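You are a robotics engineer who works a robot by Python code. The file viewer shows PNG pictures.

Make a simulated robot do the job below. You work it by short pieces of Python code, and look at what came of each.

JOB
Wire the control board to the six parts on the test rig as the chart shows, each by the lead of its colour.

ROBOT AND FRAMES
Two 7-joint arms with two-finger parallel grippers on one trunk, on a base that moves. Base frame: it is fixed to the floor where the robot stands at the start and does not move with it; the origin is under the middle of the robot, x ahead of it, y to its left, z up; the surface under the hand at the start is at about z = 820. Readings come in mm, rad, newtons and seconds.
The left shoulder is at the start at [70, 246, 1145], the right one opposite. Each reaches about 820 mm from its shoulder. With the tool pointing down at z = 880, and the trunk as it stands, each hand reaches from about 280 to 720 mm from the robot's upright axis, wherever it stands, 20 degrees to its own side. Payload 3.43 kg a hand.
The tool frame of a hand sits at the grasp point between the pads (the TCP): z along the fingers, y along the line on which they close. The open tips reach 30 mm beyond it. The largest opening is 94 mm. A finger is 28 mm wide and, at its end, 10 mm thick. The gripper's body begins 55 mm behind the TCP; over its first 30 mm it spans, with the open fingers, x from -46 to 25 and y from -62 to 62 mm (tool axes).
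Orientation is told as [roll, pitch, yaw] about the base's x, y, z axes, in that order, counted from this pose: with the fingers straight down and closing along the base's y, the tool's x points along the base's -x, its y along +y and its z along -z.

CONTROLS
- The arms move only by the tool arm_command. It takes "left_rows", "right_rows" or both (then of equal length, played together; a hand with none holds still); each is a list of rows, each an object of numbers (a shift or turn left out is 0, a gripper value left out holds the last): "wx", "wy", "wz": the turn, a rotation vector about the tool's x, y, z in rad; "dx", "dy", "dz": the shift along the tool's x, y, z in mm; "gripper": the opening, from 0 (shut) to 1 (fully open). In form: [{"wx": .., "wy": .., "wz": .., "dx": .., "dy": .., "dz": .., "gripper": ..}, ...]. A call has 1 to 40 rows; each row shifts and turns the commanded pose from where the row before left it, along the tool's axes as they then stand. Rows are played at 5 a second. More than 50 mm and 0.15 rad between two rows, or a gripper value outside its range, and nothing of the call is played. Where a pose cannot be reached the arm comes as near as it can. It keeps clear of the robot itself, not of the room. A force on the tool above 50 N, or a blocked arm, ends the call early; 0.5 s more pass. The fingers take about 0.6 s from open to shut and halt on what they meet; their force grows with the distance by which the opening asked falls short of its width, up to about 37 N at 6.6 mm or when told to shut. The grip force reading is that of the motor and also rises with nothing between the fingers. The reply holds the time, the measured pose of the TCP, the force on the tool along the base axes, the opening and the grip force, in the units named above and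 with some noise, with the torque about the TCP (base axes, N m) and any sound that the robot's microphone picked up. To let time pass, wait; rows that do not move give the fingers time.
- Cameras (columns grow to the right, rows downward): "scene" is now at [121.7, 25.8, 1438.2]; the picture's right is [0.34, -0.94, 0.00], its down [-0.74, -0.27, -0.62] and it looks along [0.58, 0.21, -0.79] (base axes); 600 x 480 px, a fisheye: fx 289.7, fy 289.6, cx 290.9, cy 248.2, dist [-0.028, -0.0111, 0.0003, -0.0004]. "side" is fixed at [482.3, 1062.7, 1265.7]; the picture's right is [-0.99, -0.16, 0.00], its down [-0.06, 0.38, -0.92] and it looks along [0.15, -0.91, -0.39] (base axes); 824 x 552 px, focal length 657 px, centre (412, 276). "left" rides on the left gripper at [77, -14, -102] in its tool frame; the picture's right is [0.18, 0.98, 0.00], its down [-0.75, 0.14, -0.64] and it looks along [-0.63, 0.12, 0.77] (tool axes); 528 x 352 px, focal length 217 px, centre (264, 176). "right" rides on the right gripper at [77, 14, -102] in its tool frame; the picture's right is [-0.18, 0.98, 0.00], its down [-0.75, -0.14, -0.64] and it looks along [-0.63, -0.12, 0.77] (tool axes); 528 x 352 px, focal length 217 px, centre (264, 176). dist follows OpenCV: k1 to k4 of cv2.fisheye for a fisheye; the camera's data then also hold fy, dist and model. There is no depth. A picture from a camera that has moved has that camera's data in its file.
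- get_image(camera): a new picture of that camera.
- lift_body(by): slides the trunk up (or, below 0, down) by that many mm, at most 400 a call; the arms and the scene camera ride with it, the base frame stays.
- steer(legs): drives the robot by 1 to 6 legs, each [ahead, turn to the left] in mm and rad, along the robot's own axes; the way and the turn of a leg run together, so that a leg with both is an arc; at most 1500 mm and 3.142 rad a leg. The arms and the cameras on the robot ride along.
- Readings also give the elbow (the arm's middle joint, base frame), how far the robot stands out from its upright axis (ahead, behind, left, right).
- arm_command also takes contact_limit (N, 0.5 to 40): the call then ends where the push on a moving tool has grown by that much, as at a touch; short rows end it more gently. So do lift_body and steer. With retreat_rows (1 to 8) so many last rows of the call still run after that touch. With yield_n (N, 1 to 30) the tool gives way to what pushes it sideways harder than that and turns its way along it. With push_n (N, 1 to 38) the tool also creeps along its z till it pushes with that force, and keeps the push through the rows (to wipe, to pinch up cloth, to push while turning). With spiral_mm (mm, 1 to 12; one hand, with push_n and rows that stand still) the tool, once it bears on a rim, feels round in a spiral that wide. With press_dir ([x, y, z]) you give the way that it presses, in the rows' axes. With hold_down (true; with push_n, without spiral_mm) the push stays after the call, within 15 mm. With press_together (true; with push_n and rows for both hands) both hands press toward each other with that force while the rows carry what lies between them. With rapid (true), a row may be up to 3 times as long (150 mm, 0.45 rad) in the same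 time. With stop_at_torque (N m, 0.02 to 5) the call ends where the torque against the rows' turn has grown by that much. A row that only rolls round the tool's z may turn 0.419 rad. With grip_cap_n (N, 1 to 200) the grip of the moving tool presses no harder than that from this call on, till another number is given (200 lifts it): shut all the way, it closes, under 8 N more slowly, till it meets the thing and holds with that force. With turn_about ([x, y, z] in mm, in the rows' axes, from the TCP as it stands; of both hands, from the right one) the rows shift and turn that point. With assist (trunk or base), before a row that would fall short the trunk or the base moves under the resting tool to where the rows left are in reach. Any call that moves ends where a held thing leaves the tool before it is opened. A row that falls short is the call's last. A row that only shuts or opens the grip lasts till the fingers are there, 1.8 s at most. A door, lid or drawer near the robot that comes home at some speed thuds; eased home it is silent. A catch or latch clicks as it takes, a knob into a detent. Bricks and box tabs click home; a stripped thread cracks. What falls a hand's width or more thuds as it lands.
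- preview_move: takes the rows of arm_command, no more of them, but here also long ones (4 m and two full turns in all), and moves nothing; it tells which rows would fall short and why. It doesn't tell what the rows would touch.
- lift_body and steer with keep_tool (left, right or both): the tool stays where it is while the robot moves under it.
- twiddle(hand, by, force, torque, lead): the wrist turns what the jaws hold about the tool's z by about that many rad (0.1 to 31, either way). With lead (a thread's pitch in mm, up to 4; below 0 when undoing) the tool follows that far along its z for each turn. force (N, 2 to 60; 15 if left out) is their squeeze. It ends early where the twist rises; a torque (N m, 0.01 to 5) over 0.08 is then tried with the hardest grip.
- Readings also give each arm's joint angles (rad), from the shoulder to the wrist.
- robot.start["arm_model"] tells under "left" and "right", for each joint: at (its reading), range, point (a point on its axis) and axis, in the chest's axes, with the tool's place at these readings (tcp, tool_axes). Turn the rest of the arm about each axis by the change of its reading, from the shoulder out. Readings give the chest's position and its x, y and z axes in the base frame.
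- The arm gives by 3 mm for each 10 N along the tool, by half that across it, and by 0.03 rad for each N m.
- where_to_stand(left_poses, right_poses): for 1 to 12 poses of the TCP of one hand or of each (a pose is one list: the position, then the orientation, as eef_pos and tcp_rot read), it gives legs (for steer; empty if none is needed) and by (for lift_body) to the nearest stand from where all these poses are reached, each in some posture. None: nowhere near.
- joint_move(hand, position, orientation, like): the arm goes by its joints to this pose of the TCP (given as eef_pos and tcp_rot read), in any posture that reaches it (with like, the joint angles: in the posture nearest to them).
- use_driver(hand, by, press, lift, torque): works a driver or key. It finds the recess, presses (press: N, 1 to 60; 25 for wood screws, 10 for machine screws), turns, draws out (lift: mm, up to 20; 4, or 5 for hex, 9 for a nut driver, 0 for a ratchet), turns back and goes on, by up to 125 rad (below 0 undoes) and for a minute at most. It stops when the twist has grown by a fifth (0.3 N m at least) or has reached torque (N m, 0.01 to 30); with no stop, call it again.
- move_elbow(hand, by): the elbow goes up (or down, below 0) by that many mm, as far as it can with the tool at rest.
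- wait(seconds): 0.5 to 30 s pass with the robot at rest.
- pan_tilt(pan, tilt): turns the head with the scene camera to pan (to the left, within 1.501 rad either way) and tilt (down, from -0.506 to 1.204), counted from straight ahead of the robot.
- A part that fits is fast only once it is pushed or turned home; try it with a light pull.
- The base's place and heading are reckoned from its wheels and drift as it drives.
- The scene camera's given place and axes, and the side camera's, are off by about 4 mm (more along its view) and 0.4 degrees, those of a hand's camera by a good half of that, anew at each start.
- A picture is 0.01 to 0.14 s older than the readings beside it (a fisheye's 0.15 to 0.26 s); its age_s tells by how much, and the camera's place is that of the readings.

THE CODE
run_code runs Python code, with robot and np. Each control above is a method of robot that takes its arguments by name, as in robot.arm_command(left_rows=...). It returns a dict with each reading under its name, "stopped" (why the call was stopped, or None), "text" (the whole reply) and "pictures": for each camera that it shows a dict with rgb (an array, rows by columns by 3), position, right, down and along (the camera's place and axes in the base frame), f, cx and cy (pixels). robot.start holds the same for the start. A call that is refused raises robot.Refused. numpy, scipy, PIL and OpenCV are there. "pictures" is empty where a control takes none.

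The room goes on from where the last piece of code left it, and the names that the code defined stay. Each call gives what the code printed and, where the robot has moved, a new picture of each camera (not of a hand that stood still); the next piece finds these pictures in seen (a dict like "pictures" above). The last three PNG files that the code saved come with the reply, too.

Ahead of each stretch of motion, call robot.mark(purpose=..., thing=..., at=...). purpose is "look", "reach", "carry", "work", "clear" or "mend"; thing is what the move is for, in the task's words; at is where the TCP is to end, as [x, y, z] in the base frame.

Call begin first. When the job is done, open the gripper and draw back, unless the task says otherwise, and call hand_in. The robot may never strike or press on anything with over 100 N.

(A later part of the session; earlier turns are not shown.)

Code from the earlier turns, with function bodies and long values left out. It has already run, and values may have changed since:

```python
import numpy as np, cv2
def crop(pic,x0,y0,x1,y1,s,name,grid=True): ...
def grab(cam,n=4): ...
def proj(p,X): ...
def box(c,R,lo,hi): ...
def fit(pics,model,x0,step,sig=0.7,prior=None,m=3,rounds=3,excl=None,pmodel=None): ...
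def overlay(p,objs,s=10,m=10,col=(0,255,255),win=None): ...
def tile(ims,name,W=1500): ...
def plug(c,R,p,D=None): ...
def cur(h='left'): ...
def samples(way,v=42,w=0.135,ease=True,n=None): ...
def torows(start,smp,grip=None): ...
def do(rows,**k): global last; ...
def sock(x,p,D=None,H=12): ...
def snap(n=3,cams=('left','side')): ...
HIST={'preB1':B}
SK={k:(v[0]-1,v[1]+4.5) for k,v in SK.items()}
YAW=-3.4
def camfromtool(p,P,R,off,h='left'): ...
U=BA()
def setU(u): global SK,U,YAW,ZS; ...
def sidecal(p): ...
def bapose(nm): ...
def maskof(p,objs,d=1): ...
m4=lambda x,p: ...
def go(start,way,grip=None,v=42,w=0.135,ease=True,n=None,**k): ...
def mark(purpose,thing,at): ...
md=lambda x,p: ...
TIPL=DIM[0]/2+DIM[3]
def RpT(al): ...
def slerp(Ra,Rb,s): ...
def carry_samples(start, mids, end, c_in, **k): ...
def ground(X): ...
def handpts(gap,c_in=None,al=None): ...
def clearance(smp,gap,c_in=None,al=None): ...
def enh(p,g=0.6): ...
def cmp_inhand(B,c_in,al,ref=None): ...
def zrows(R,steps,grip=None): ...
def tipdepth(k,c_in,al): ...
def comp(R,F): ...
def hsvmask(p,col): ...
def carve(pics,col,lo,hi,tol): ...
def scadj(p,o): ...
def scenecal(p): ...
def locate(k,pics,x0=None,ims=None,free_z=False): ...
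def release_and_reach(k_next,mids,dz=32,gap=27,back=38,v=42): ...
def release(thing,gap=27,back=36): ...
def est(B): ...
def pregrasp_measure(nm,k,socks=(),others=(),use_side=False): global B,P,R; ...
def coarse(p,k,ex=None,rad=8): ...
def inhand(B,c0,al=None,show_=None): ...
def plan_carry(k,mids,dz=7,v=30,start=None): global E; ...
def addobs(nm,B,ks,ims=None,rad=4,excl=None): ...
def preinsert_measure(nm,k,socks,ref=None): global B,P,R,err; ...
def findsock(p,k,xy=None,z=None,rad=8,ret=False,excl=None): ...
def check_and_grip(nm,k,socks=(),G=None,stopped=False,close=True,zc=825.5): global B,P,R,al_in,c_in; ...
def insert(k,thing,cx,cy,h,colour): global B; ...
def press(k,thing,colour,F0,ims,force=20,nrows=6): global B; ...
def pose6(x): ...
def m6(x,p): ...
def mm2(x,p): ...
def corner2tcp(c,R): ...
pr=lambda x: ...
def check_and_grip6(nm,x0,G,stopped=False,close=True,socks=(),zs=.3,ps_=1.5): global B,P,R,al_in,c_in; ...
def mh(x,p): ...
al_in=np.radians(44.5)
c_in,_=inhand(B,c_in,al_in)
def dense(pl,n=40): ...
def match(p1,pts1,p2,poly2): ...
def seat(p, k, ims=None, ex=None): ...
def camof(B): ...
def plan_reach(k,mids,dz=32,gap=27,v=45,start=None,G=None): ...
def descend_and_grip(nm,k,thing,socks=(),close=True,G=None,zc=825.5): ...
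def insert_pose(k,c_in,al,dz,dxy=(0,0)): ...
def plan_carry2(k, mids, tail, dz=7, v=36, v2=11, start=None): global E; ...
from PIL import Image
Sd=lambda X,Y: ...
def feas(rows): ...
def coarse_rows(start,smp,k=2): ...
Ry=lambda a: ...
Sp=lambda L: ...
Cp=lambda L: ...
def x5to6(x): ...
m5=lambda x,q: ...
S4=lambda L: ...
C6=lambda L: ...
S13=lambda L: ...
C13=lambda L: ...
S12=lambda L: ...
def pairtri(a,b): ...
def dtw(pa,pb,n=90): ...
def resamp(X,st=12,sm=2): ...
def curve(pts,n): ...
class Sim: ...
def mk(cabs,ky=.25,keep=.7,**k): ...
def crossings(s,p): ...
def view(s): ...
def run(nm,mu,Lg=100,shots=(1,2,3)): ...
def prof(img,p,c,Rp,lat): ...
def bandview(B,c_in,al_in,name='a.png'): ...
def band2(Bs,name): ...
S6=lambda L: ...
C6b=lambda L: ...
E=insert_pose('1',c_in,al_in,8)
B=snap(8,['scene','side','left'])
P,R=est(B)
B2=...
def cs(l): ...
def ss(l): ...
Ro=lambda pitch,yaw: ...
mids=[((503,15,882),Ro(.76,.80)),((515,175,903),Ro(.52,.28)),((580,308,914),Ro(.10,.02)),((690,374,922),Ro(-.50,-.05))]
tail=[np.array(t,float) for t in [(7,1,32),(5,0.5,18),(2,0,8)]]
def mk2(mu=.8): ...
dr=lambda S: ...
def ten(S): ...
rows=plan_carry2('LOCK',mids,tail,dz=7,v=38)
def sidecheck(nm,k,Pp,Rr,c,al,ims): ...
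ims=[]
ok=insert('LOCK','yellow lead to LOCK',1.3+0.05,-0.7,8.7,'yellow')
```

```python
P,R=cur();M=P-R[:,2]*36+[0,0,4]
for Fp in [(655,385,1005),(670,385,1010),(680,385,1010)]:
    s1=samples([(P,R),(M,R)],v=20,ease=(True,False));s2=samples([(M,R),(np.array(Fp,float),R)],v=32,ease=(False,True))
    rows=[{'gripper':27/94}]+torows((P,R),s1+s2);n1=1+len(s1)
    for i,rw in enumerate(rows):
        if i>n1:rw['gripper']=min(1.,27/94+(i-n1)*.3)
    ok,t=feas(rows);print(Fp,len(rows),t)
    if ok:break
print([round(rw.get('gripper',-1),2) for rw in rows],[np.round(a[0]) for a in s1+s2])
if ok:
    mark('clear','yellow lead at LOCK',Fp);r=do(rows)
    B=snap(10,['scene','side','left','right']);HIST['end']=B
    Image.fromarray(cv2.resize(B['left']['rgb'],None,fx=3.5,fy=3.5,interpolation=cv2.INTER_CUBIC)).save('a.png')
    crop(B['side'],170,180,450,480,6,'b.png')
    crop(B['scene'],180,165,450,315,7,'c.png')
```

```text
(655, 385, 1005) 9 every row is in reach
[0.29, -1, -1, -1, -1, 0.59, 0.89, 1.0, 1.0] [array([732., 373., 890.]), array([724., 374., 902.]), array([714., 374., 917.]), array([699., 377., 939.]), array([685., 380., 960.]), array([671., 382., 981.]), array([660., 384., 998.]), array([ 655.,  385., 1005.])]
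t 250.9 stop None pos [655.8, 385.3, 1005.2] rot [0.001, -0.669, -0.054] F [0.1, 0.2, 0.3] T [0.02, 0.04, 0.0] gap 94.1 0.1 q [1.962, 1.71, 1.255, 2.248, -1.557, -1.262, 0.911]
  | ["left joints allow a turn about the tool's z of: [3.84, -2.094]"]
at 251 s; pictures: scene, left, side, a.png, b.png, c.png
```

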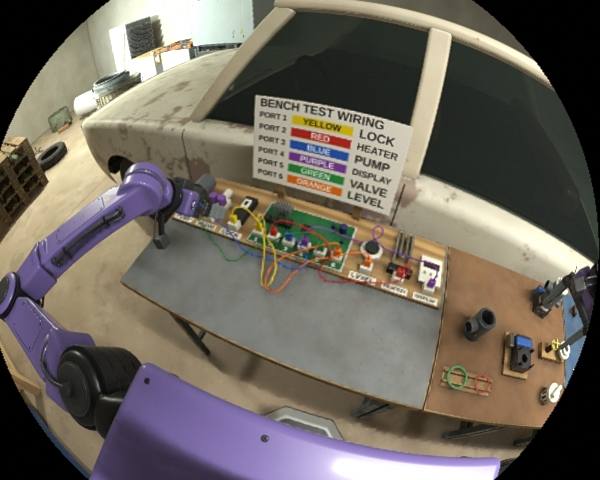

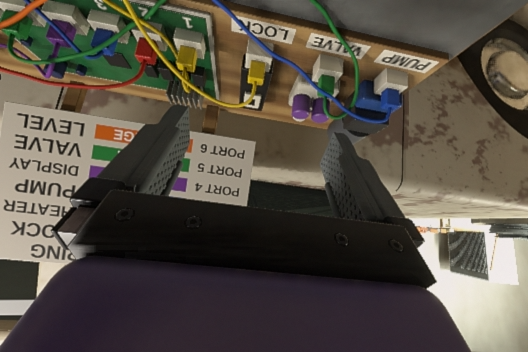

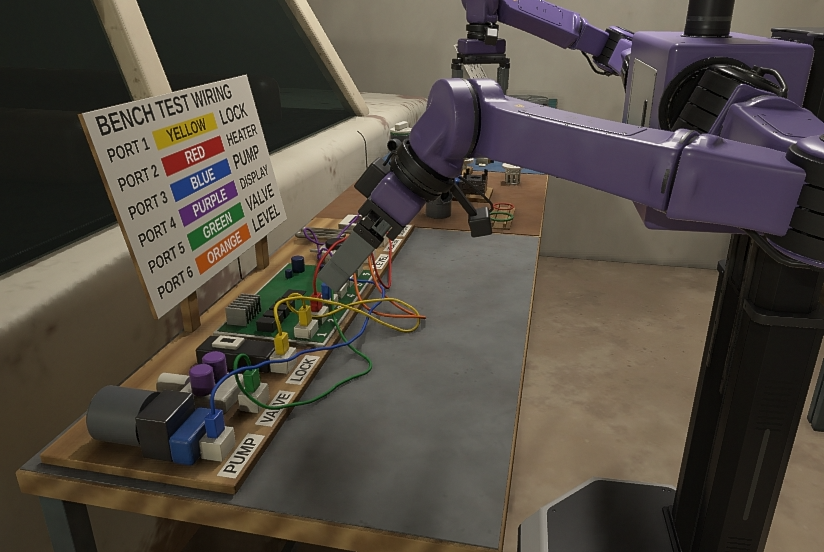

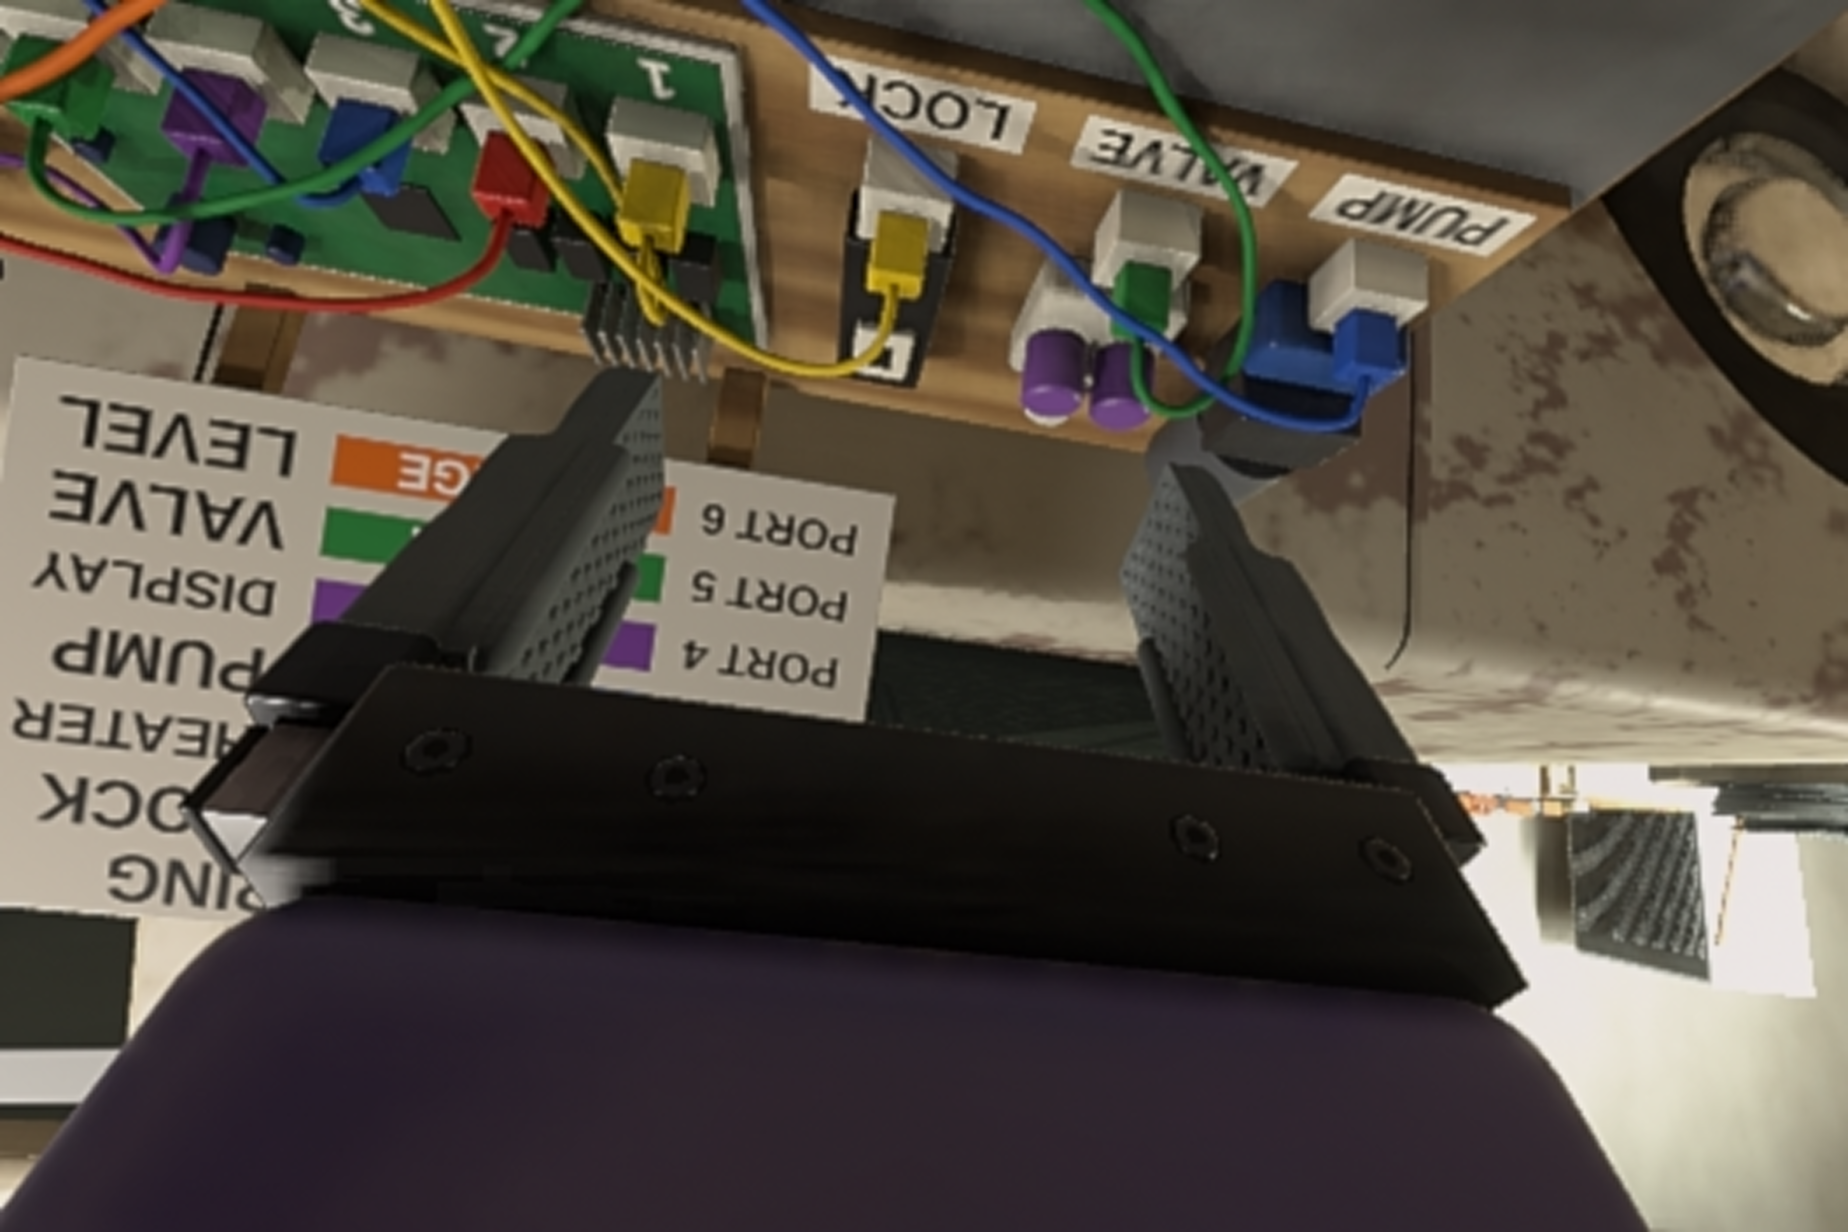

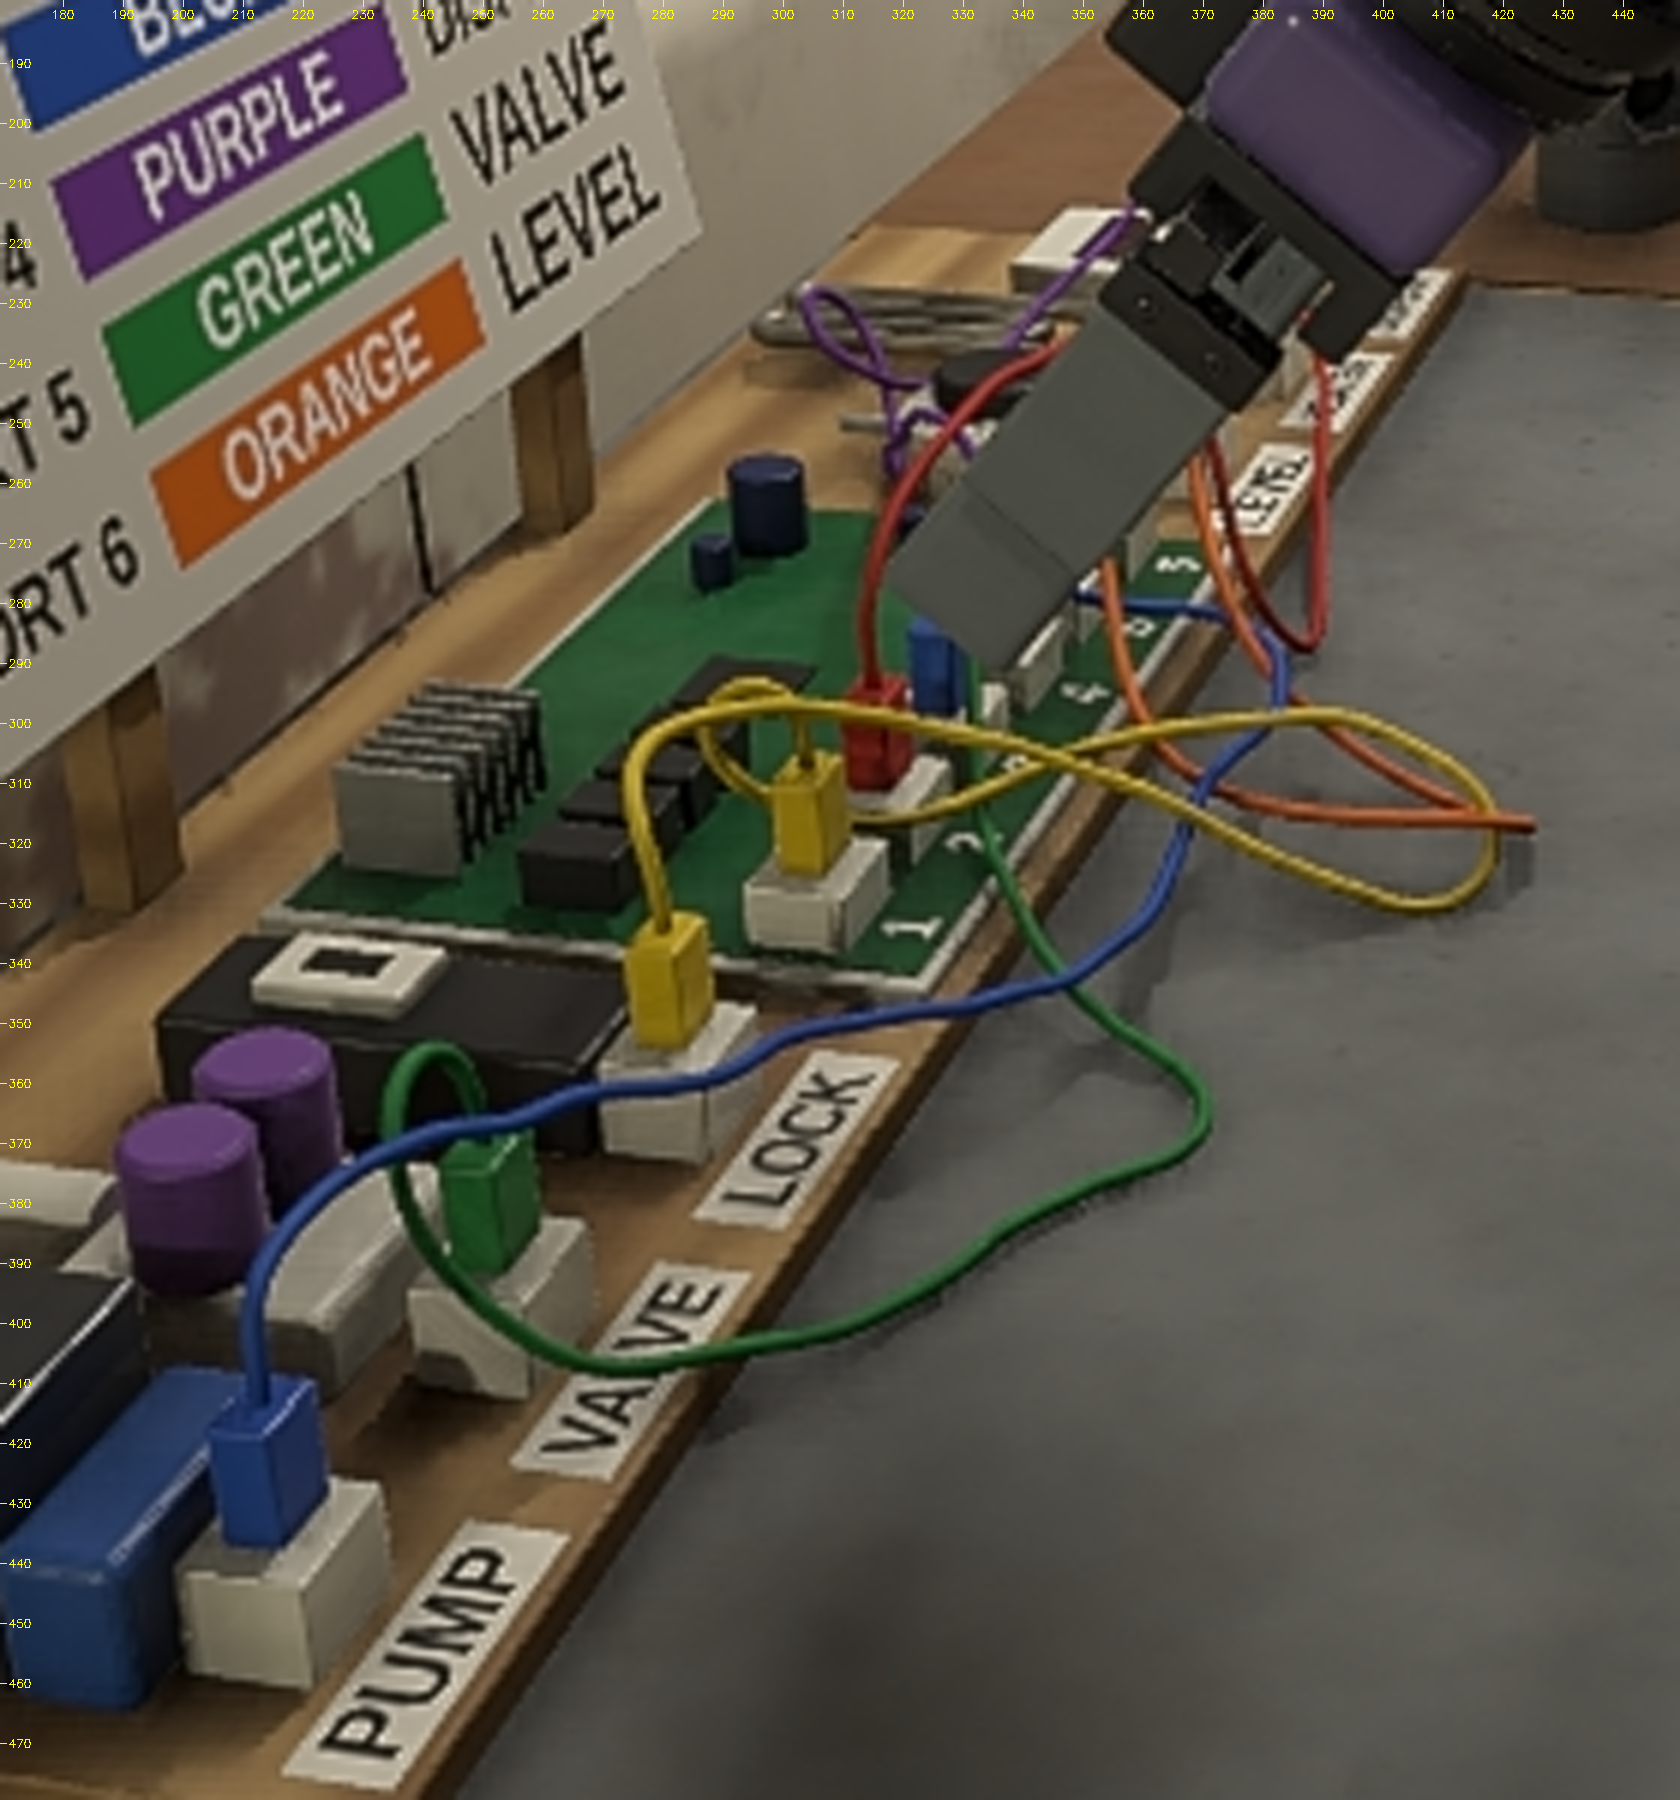

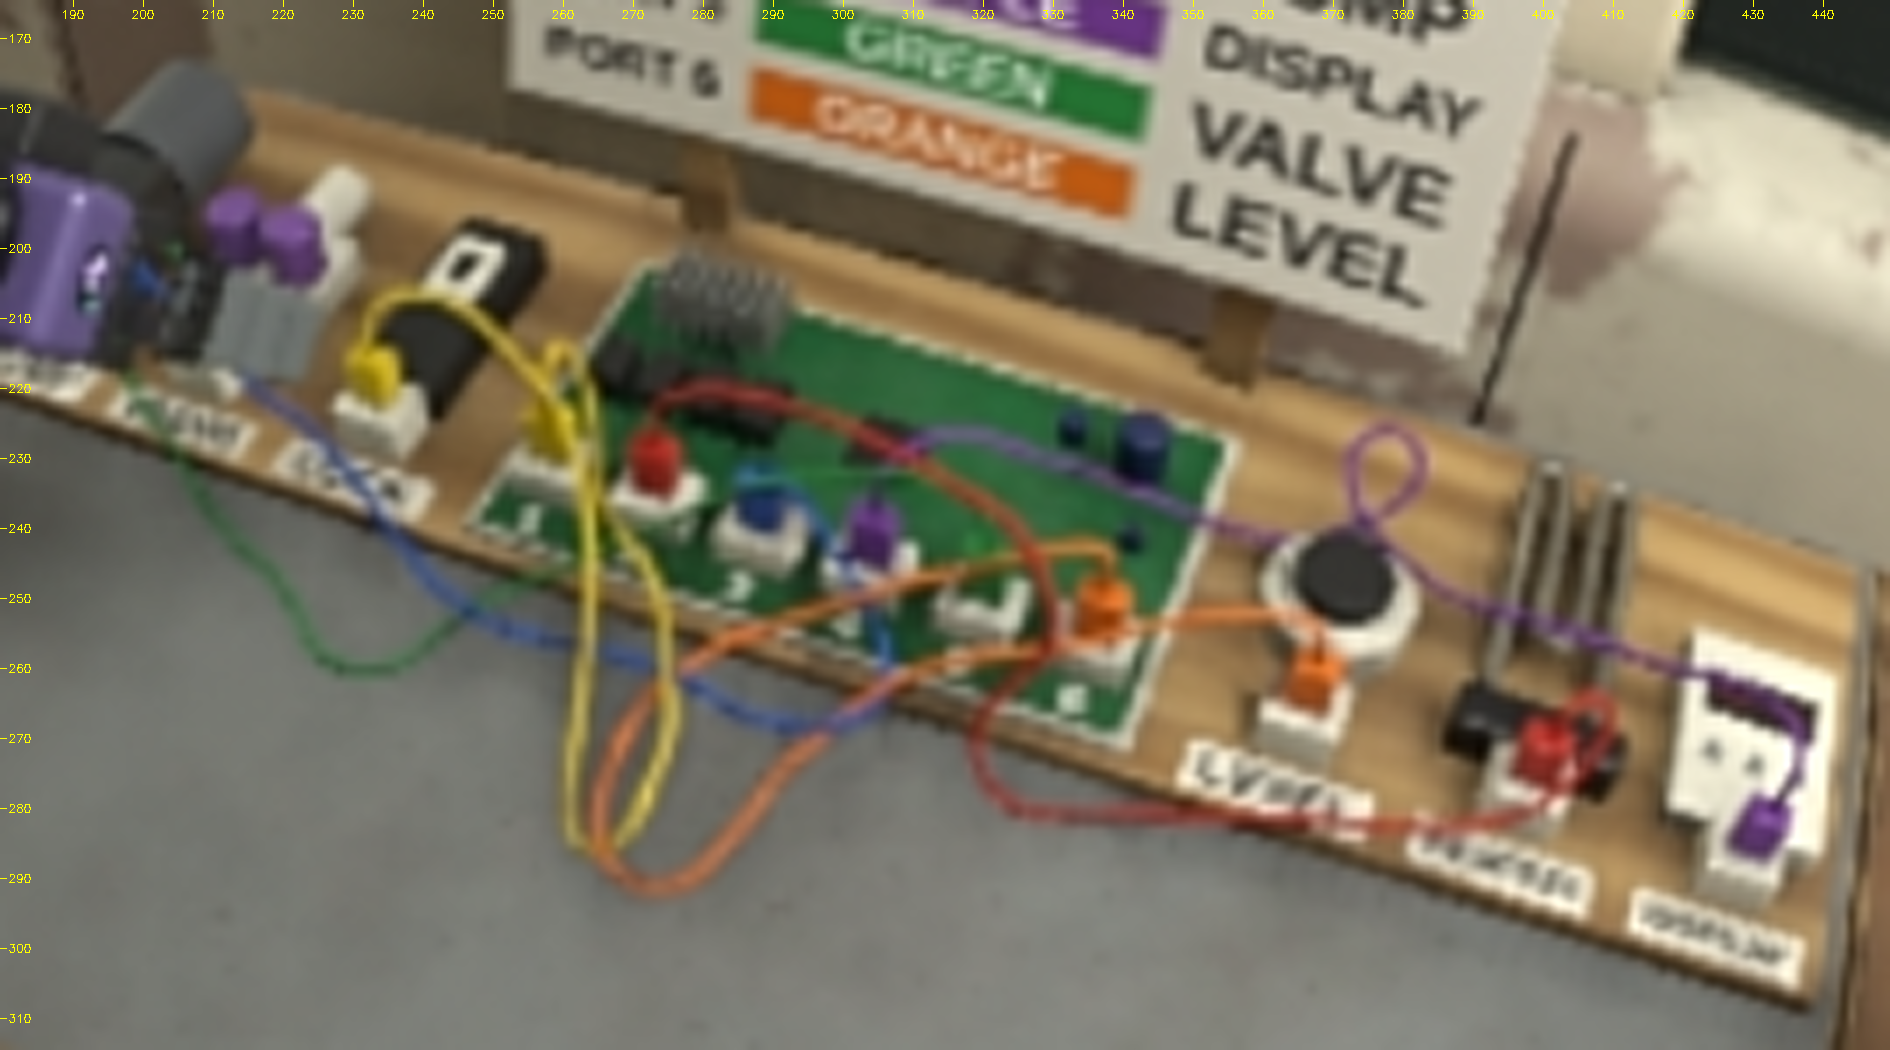

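```python
B=HIST['end'];ps=sidecal(B['side']);P,R=est(B);pl=camfromtool(B['left'],P,R,U['L']);ims=[]
print('side now')
for k in ['PUMP','VALVE','LOCK','1','2']:seat(ps,k,ims)
print('hand now')
for k in ['PUMP','VALVE','LOCK','1','2','3','4']:
    try:seat(pl,k,ims)
    except Exception as e:print(k,e)
print('side, before the last carry');p2=sidecal(B2['side'])
for k in ['3','4','5','6','LEVEL','HEATER','DISPLAY']:seat(p2,k,ims)
tile(ims,'a.png',1800)
a=cv2.resize(HIST['rel2']['scene']['rgb'][220:305,275:445],None,fx=10,fy=10,interpolation=cv2.INTER_CUBIC);b=cv2.resize(B['scene']['rgb'][220:305,275:445],None,fx=10,fy=10,interpolation=cv2.INTER_CUBIC)
Image.fromarray(np.vstack([a,b])).save('b.png')
Image.fromarray(cv2.resize(B['right']['rgb'],None,fx=3,fy=3,interpolation=cv2.INTER_CUBIC)).save('c.png')
```

```text
side now
 seat PUMP gap 1.22 off [ 0.59 -1.72 -1.94] 11.3
 seat VALVE gap -0.98 off [ 0.77 -0.93 -0.26] 13.3
 seat LOCK gap 0.65 off [ 0.14 -0.26 -0.57] 14.0
 seat 1 gap 0.38 off [ 0.18  0.44 -0.51] 11.6
 seat 2 gap -0.71 off [ 0.13 -0.32  0.05] 15.8
hand now
 seat PUMP gap 1.71 off [-0.37  0.04 -1.22] 10.5
 seat VALVE gap 1.28 off [-0.04 -0.07 -1.2 ] 12.1
 seat LOCK gap 1.62 off [-5.25 -0.18  2.49] 14.3
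 seat 1 gap 1.35 off [-2.05  0.86  0.29] 11.5
 seat 2 gap 1.32 off [ 1.01 -0.7  -1.84] 15.9
 seat 3 gap 0.99 off [ 0.52 -0.68 -1.55] 12.7
 seat 4 gap 1.48 off [ 1.14 -1.1  -2.34] 12.7
side, before the last carry
 seat 3 gap -6.04 off [ 0.87 -2.1   4.39] 14.3
 seat 4 gap -0.12 off [0.23 0.08 0.05] 14.6
 seat 5 gap -6.78 off [ 1.92 -2.4   6.32] 15.8
 seat 6 gap -0.45 off [-0.73 -0.66  0.58] 16.0
 seat LEVEL gap -1.21 off [-0.28  0.02  0.15] 15.8
 seat HEATER gap 1.84 off [ 0.41  0.79 -1.64] 14.6
 seat DISPLAY gap -0.77 off [0.41 0.07 0.19] 12.9
at 251 s; pictures: a.png, b.png, c.png
```

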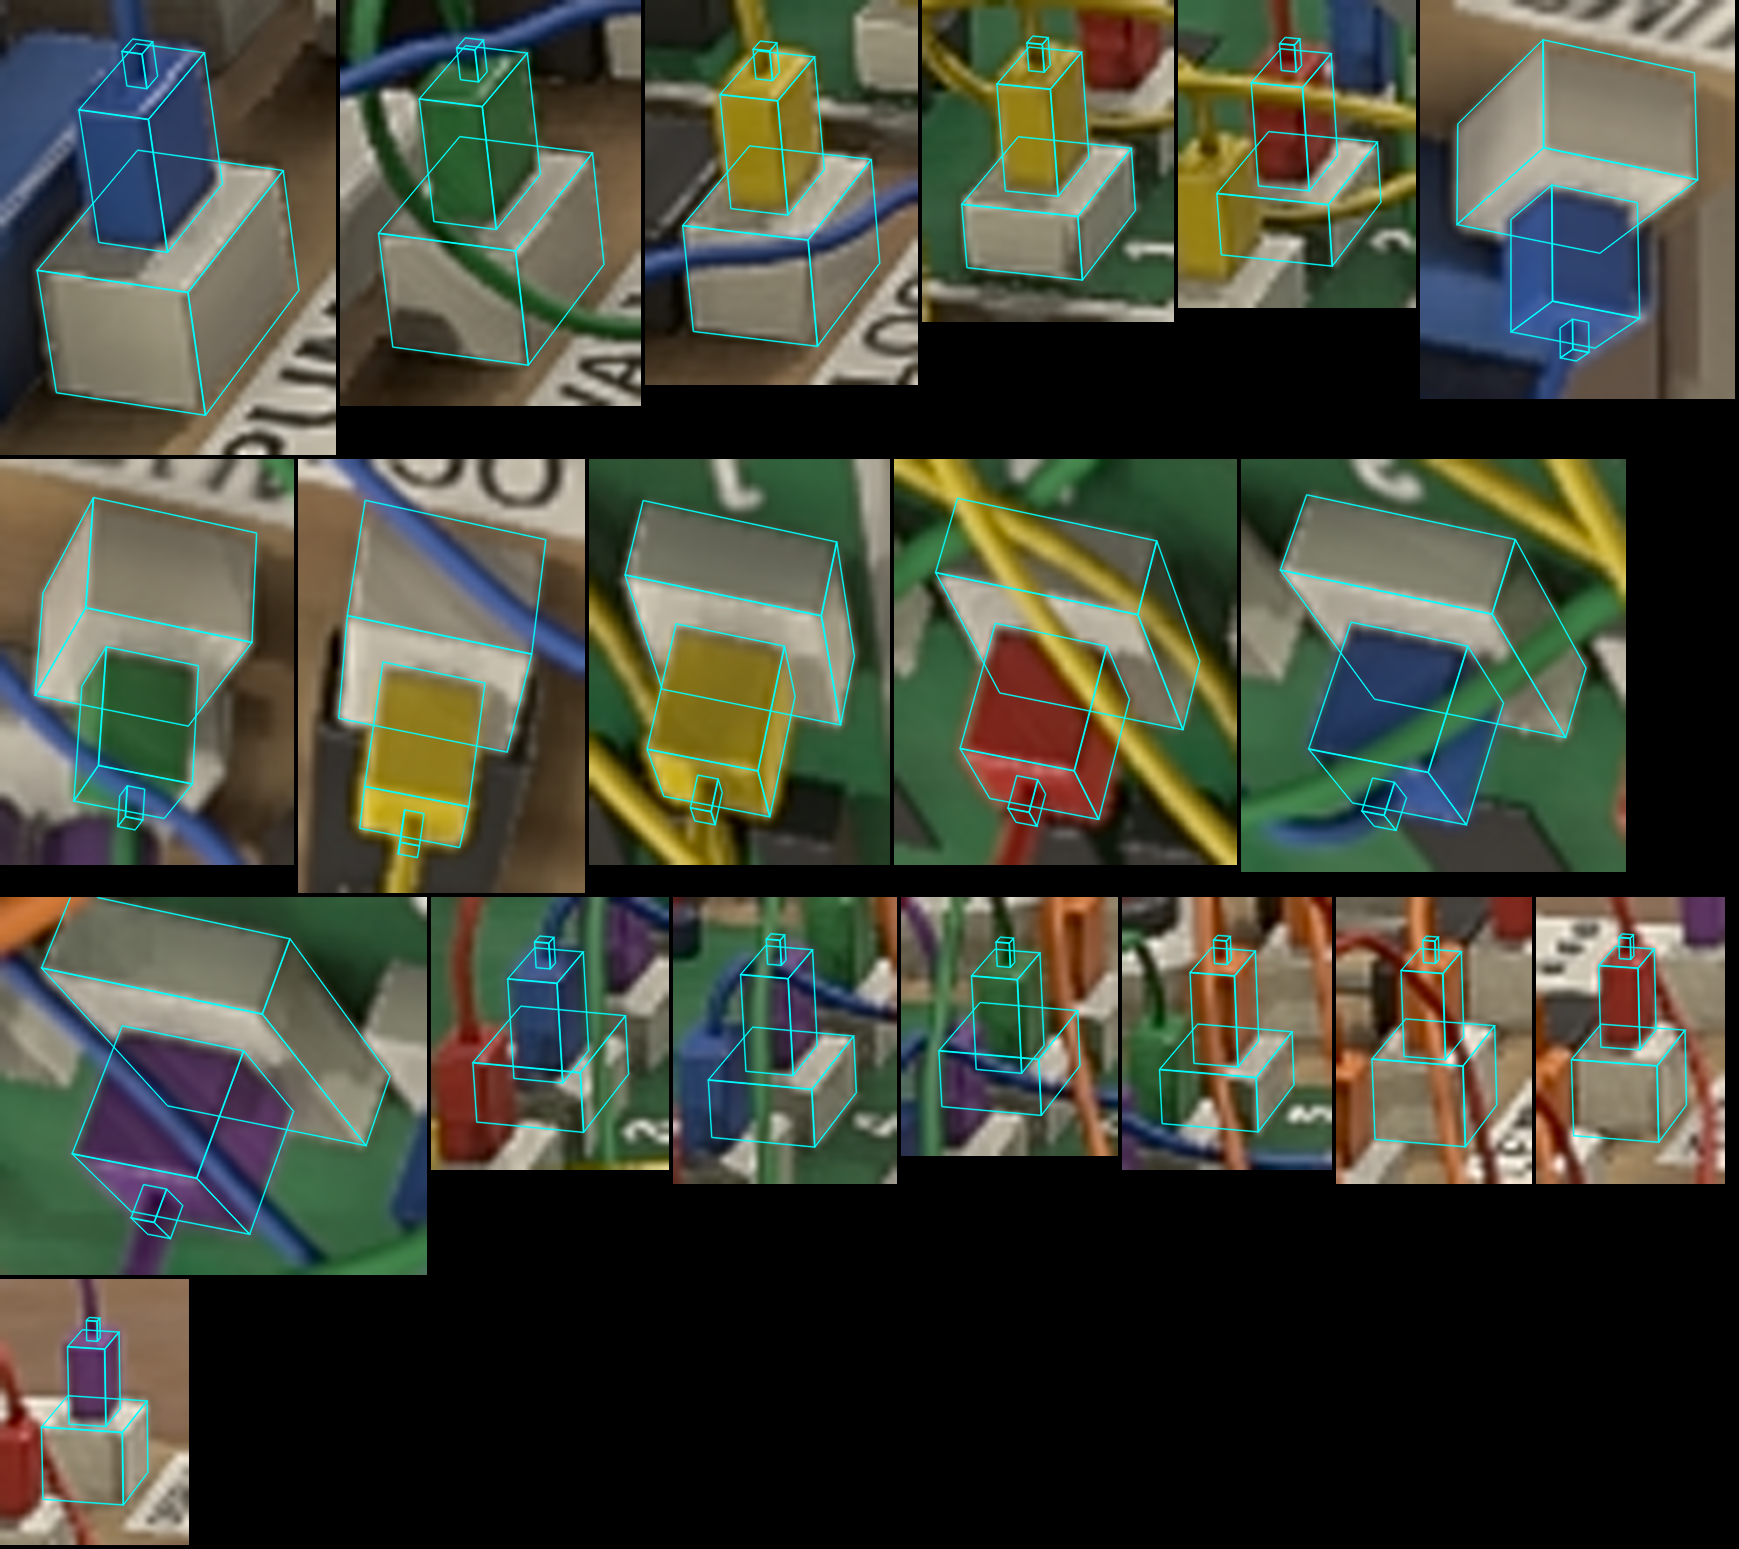

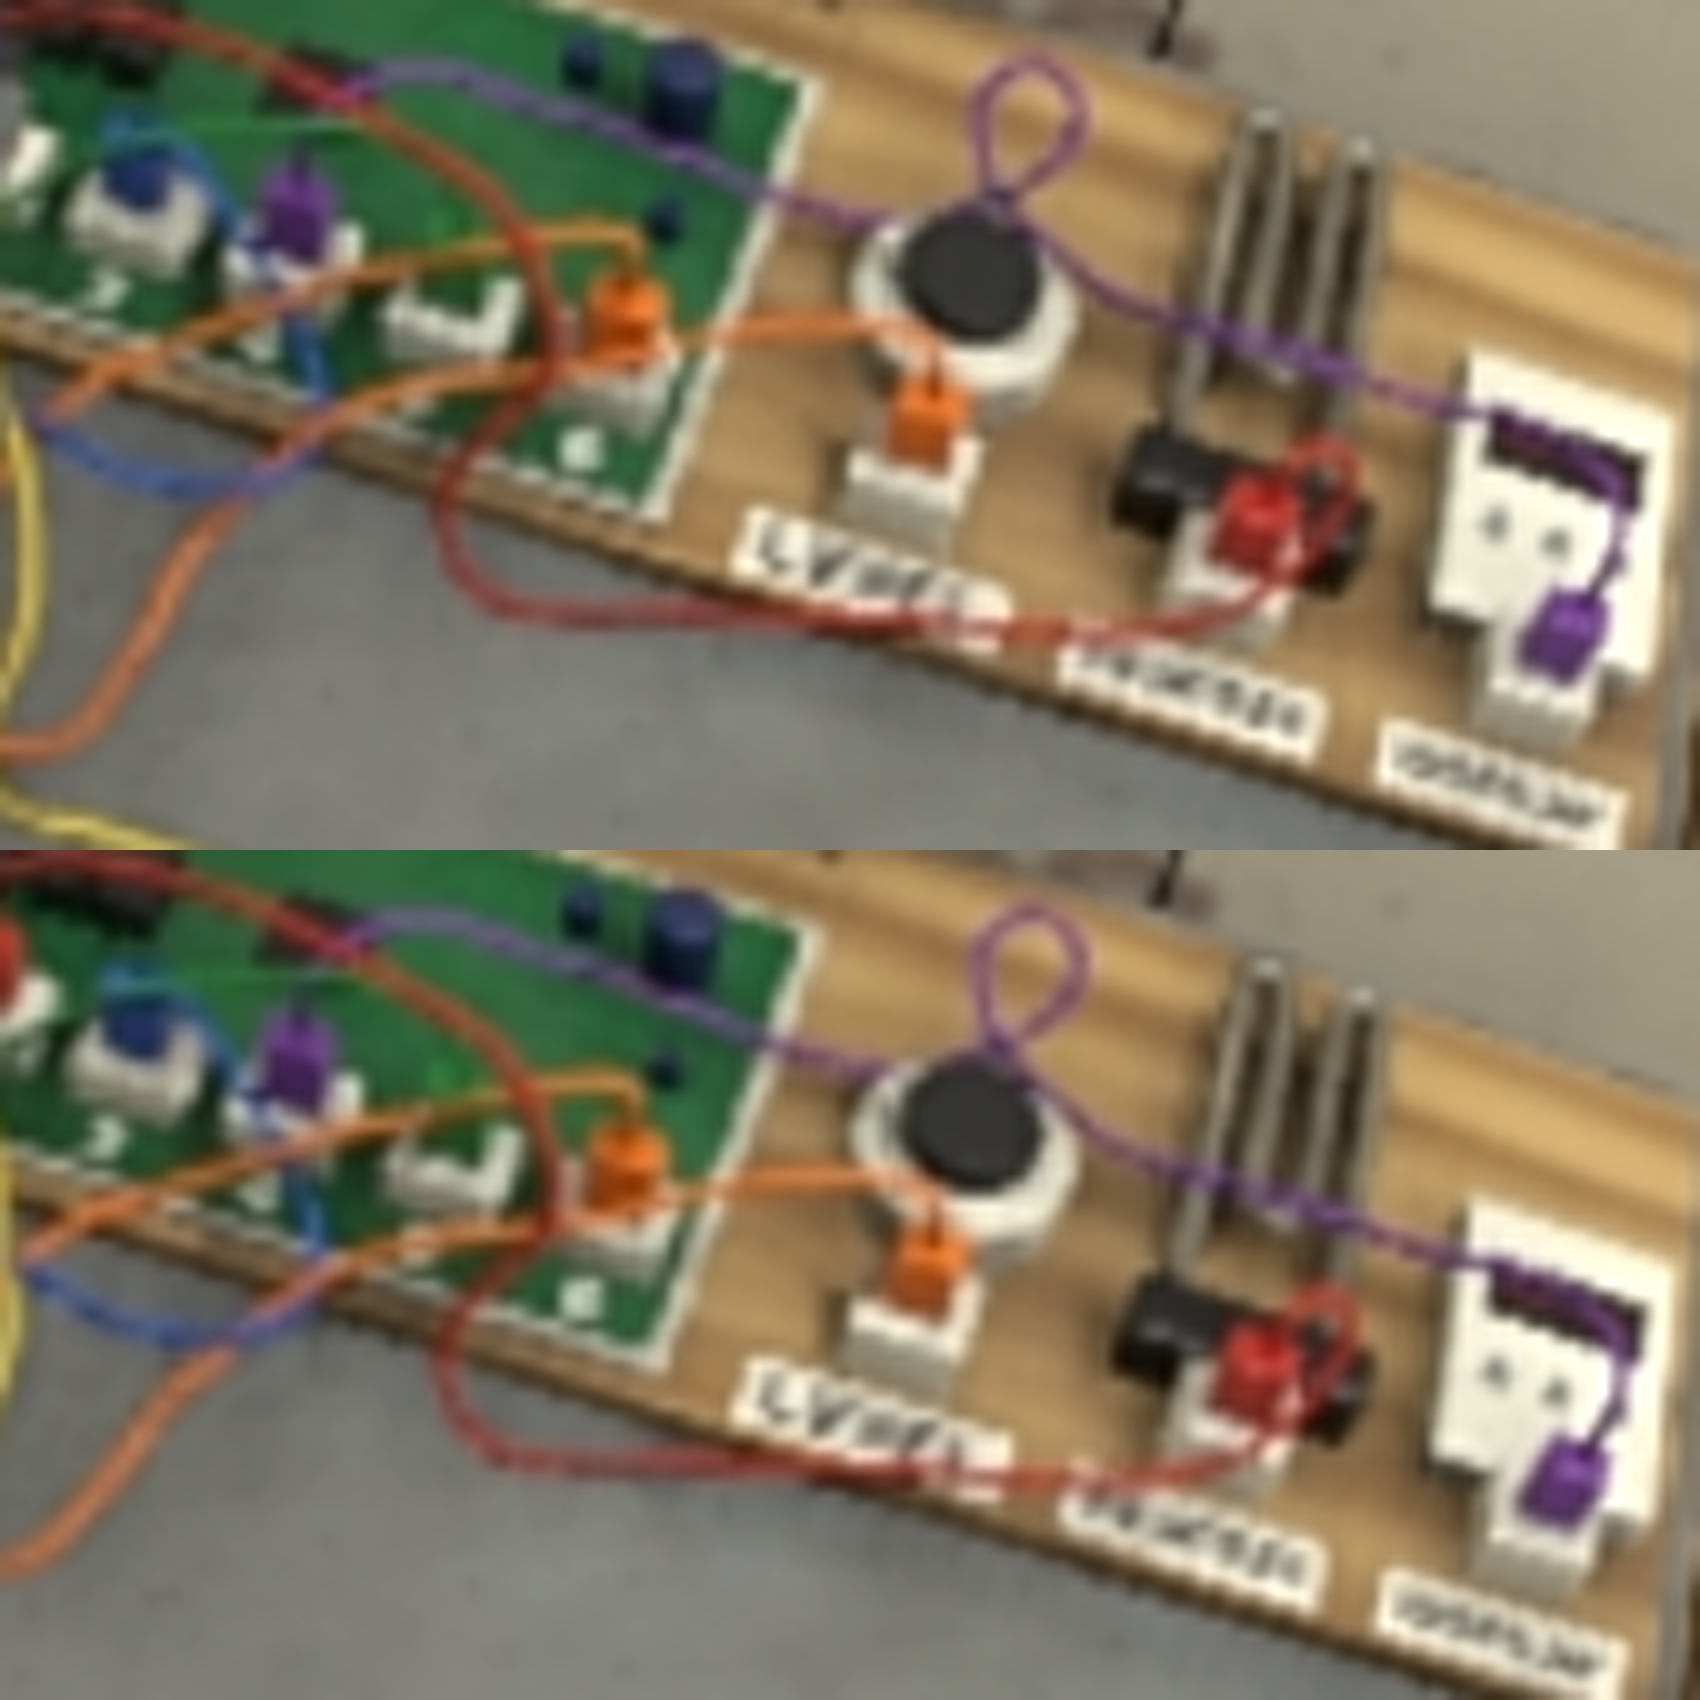

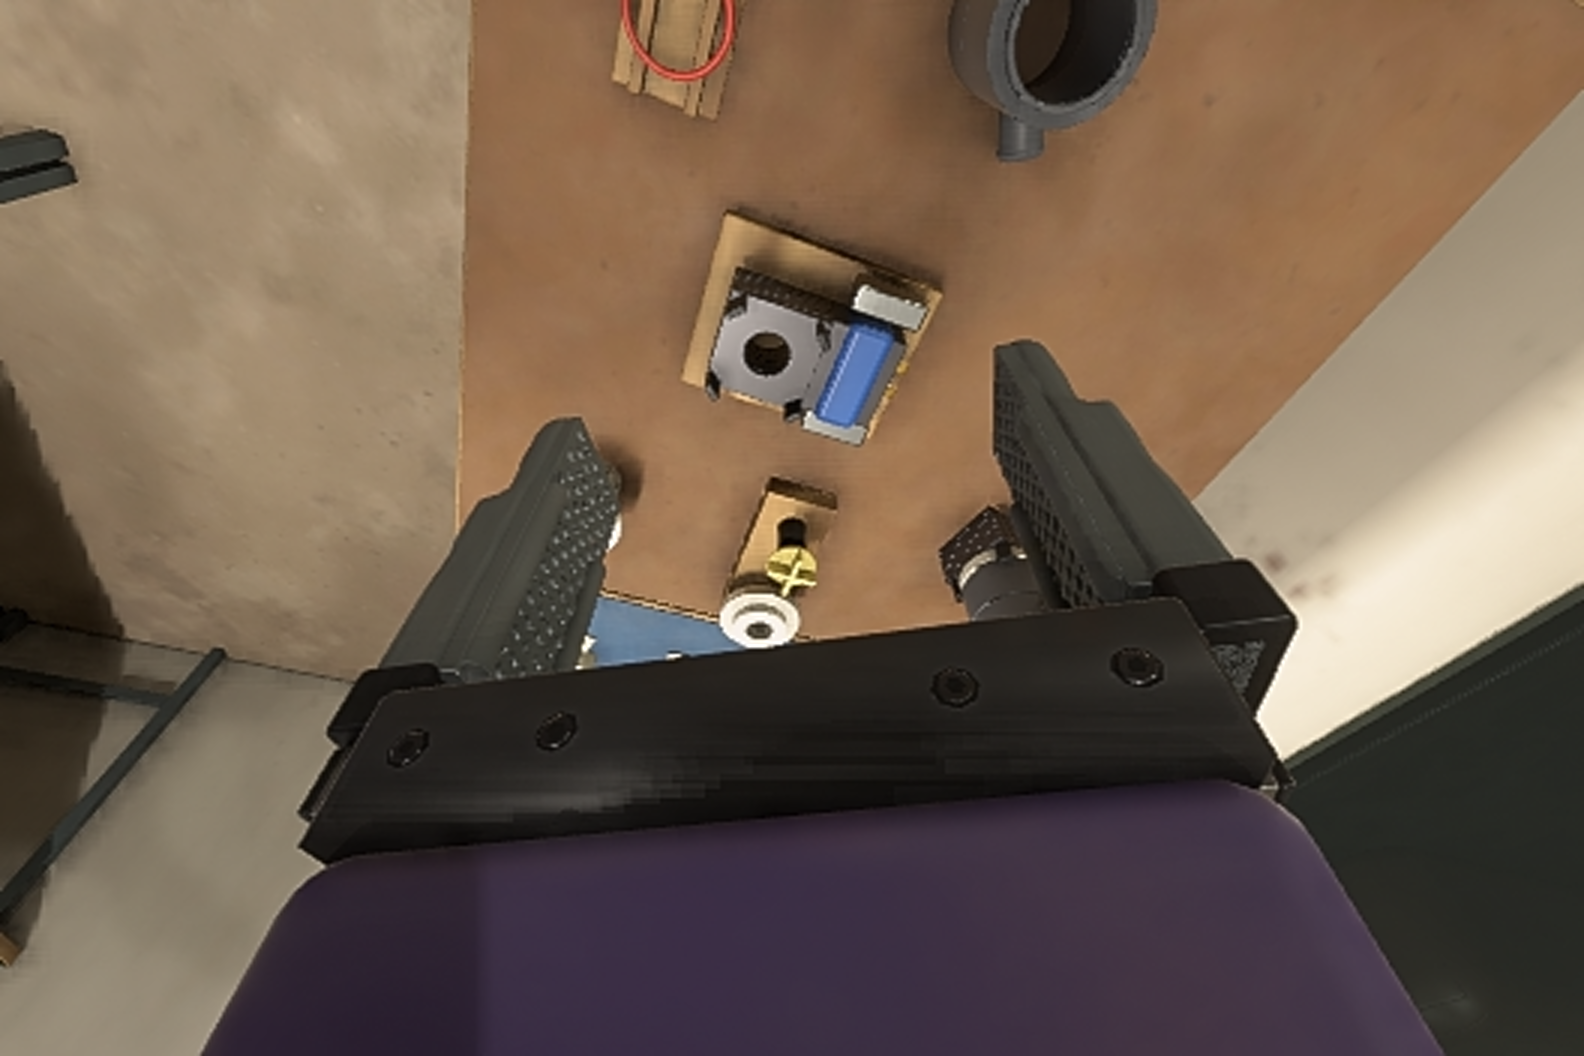

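Request:
hand_in()

```text
Handed in.
```

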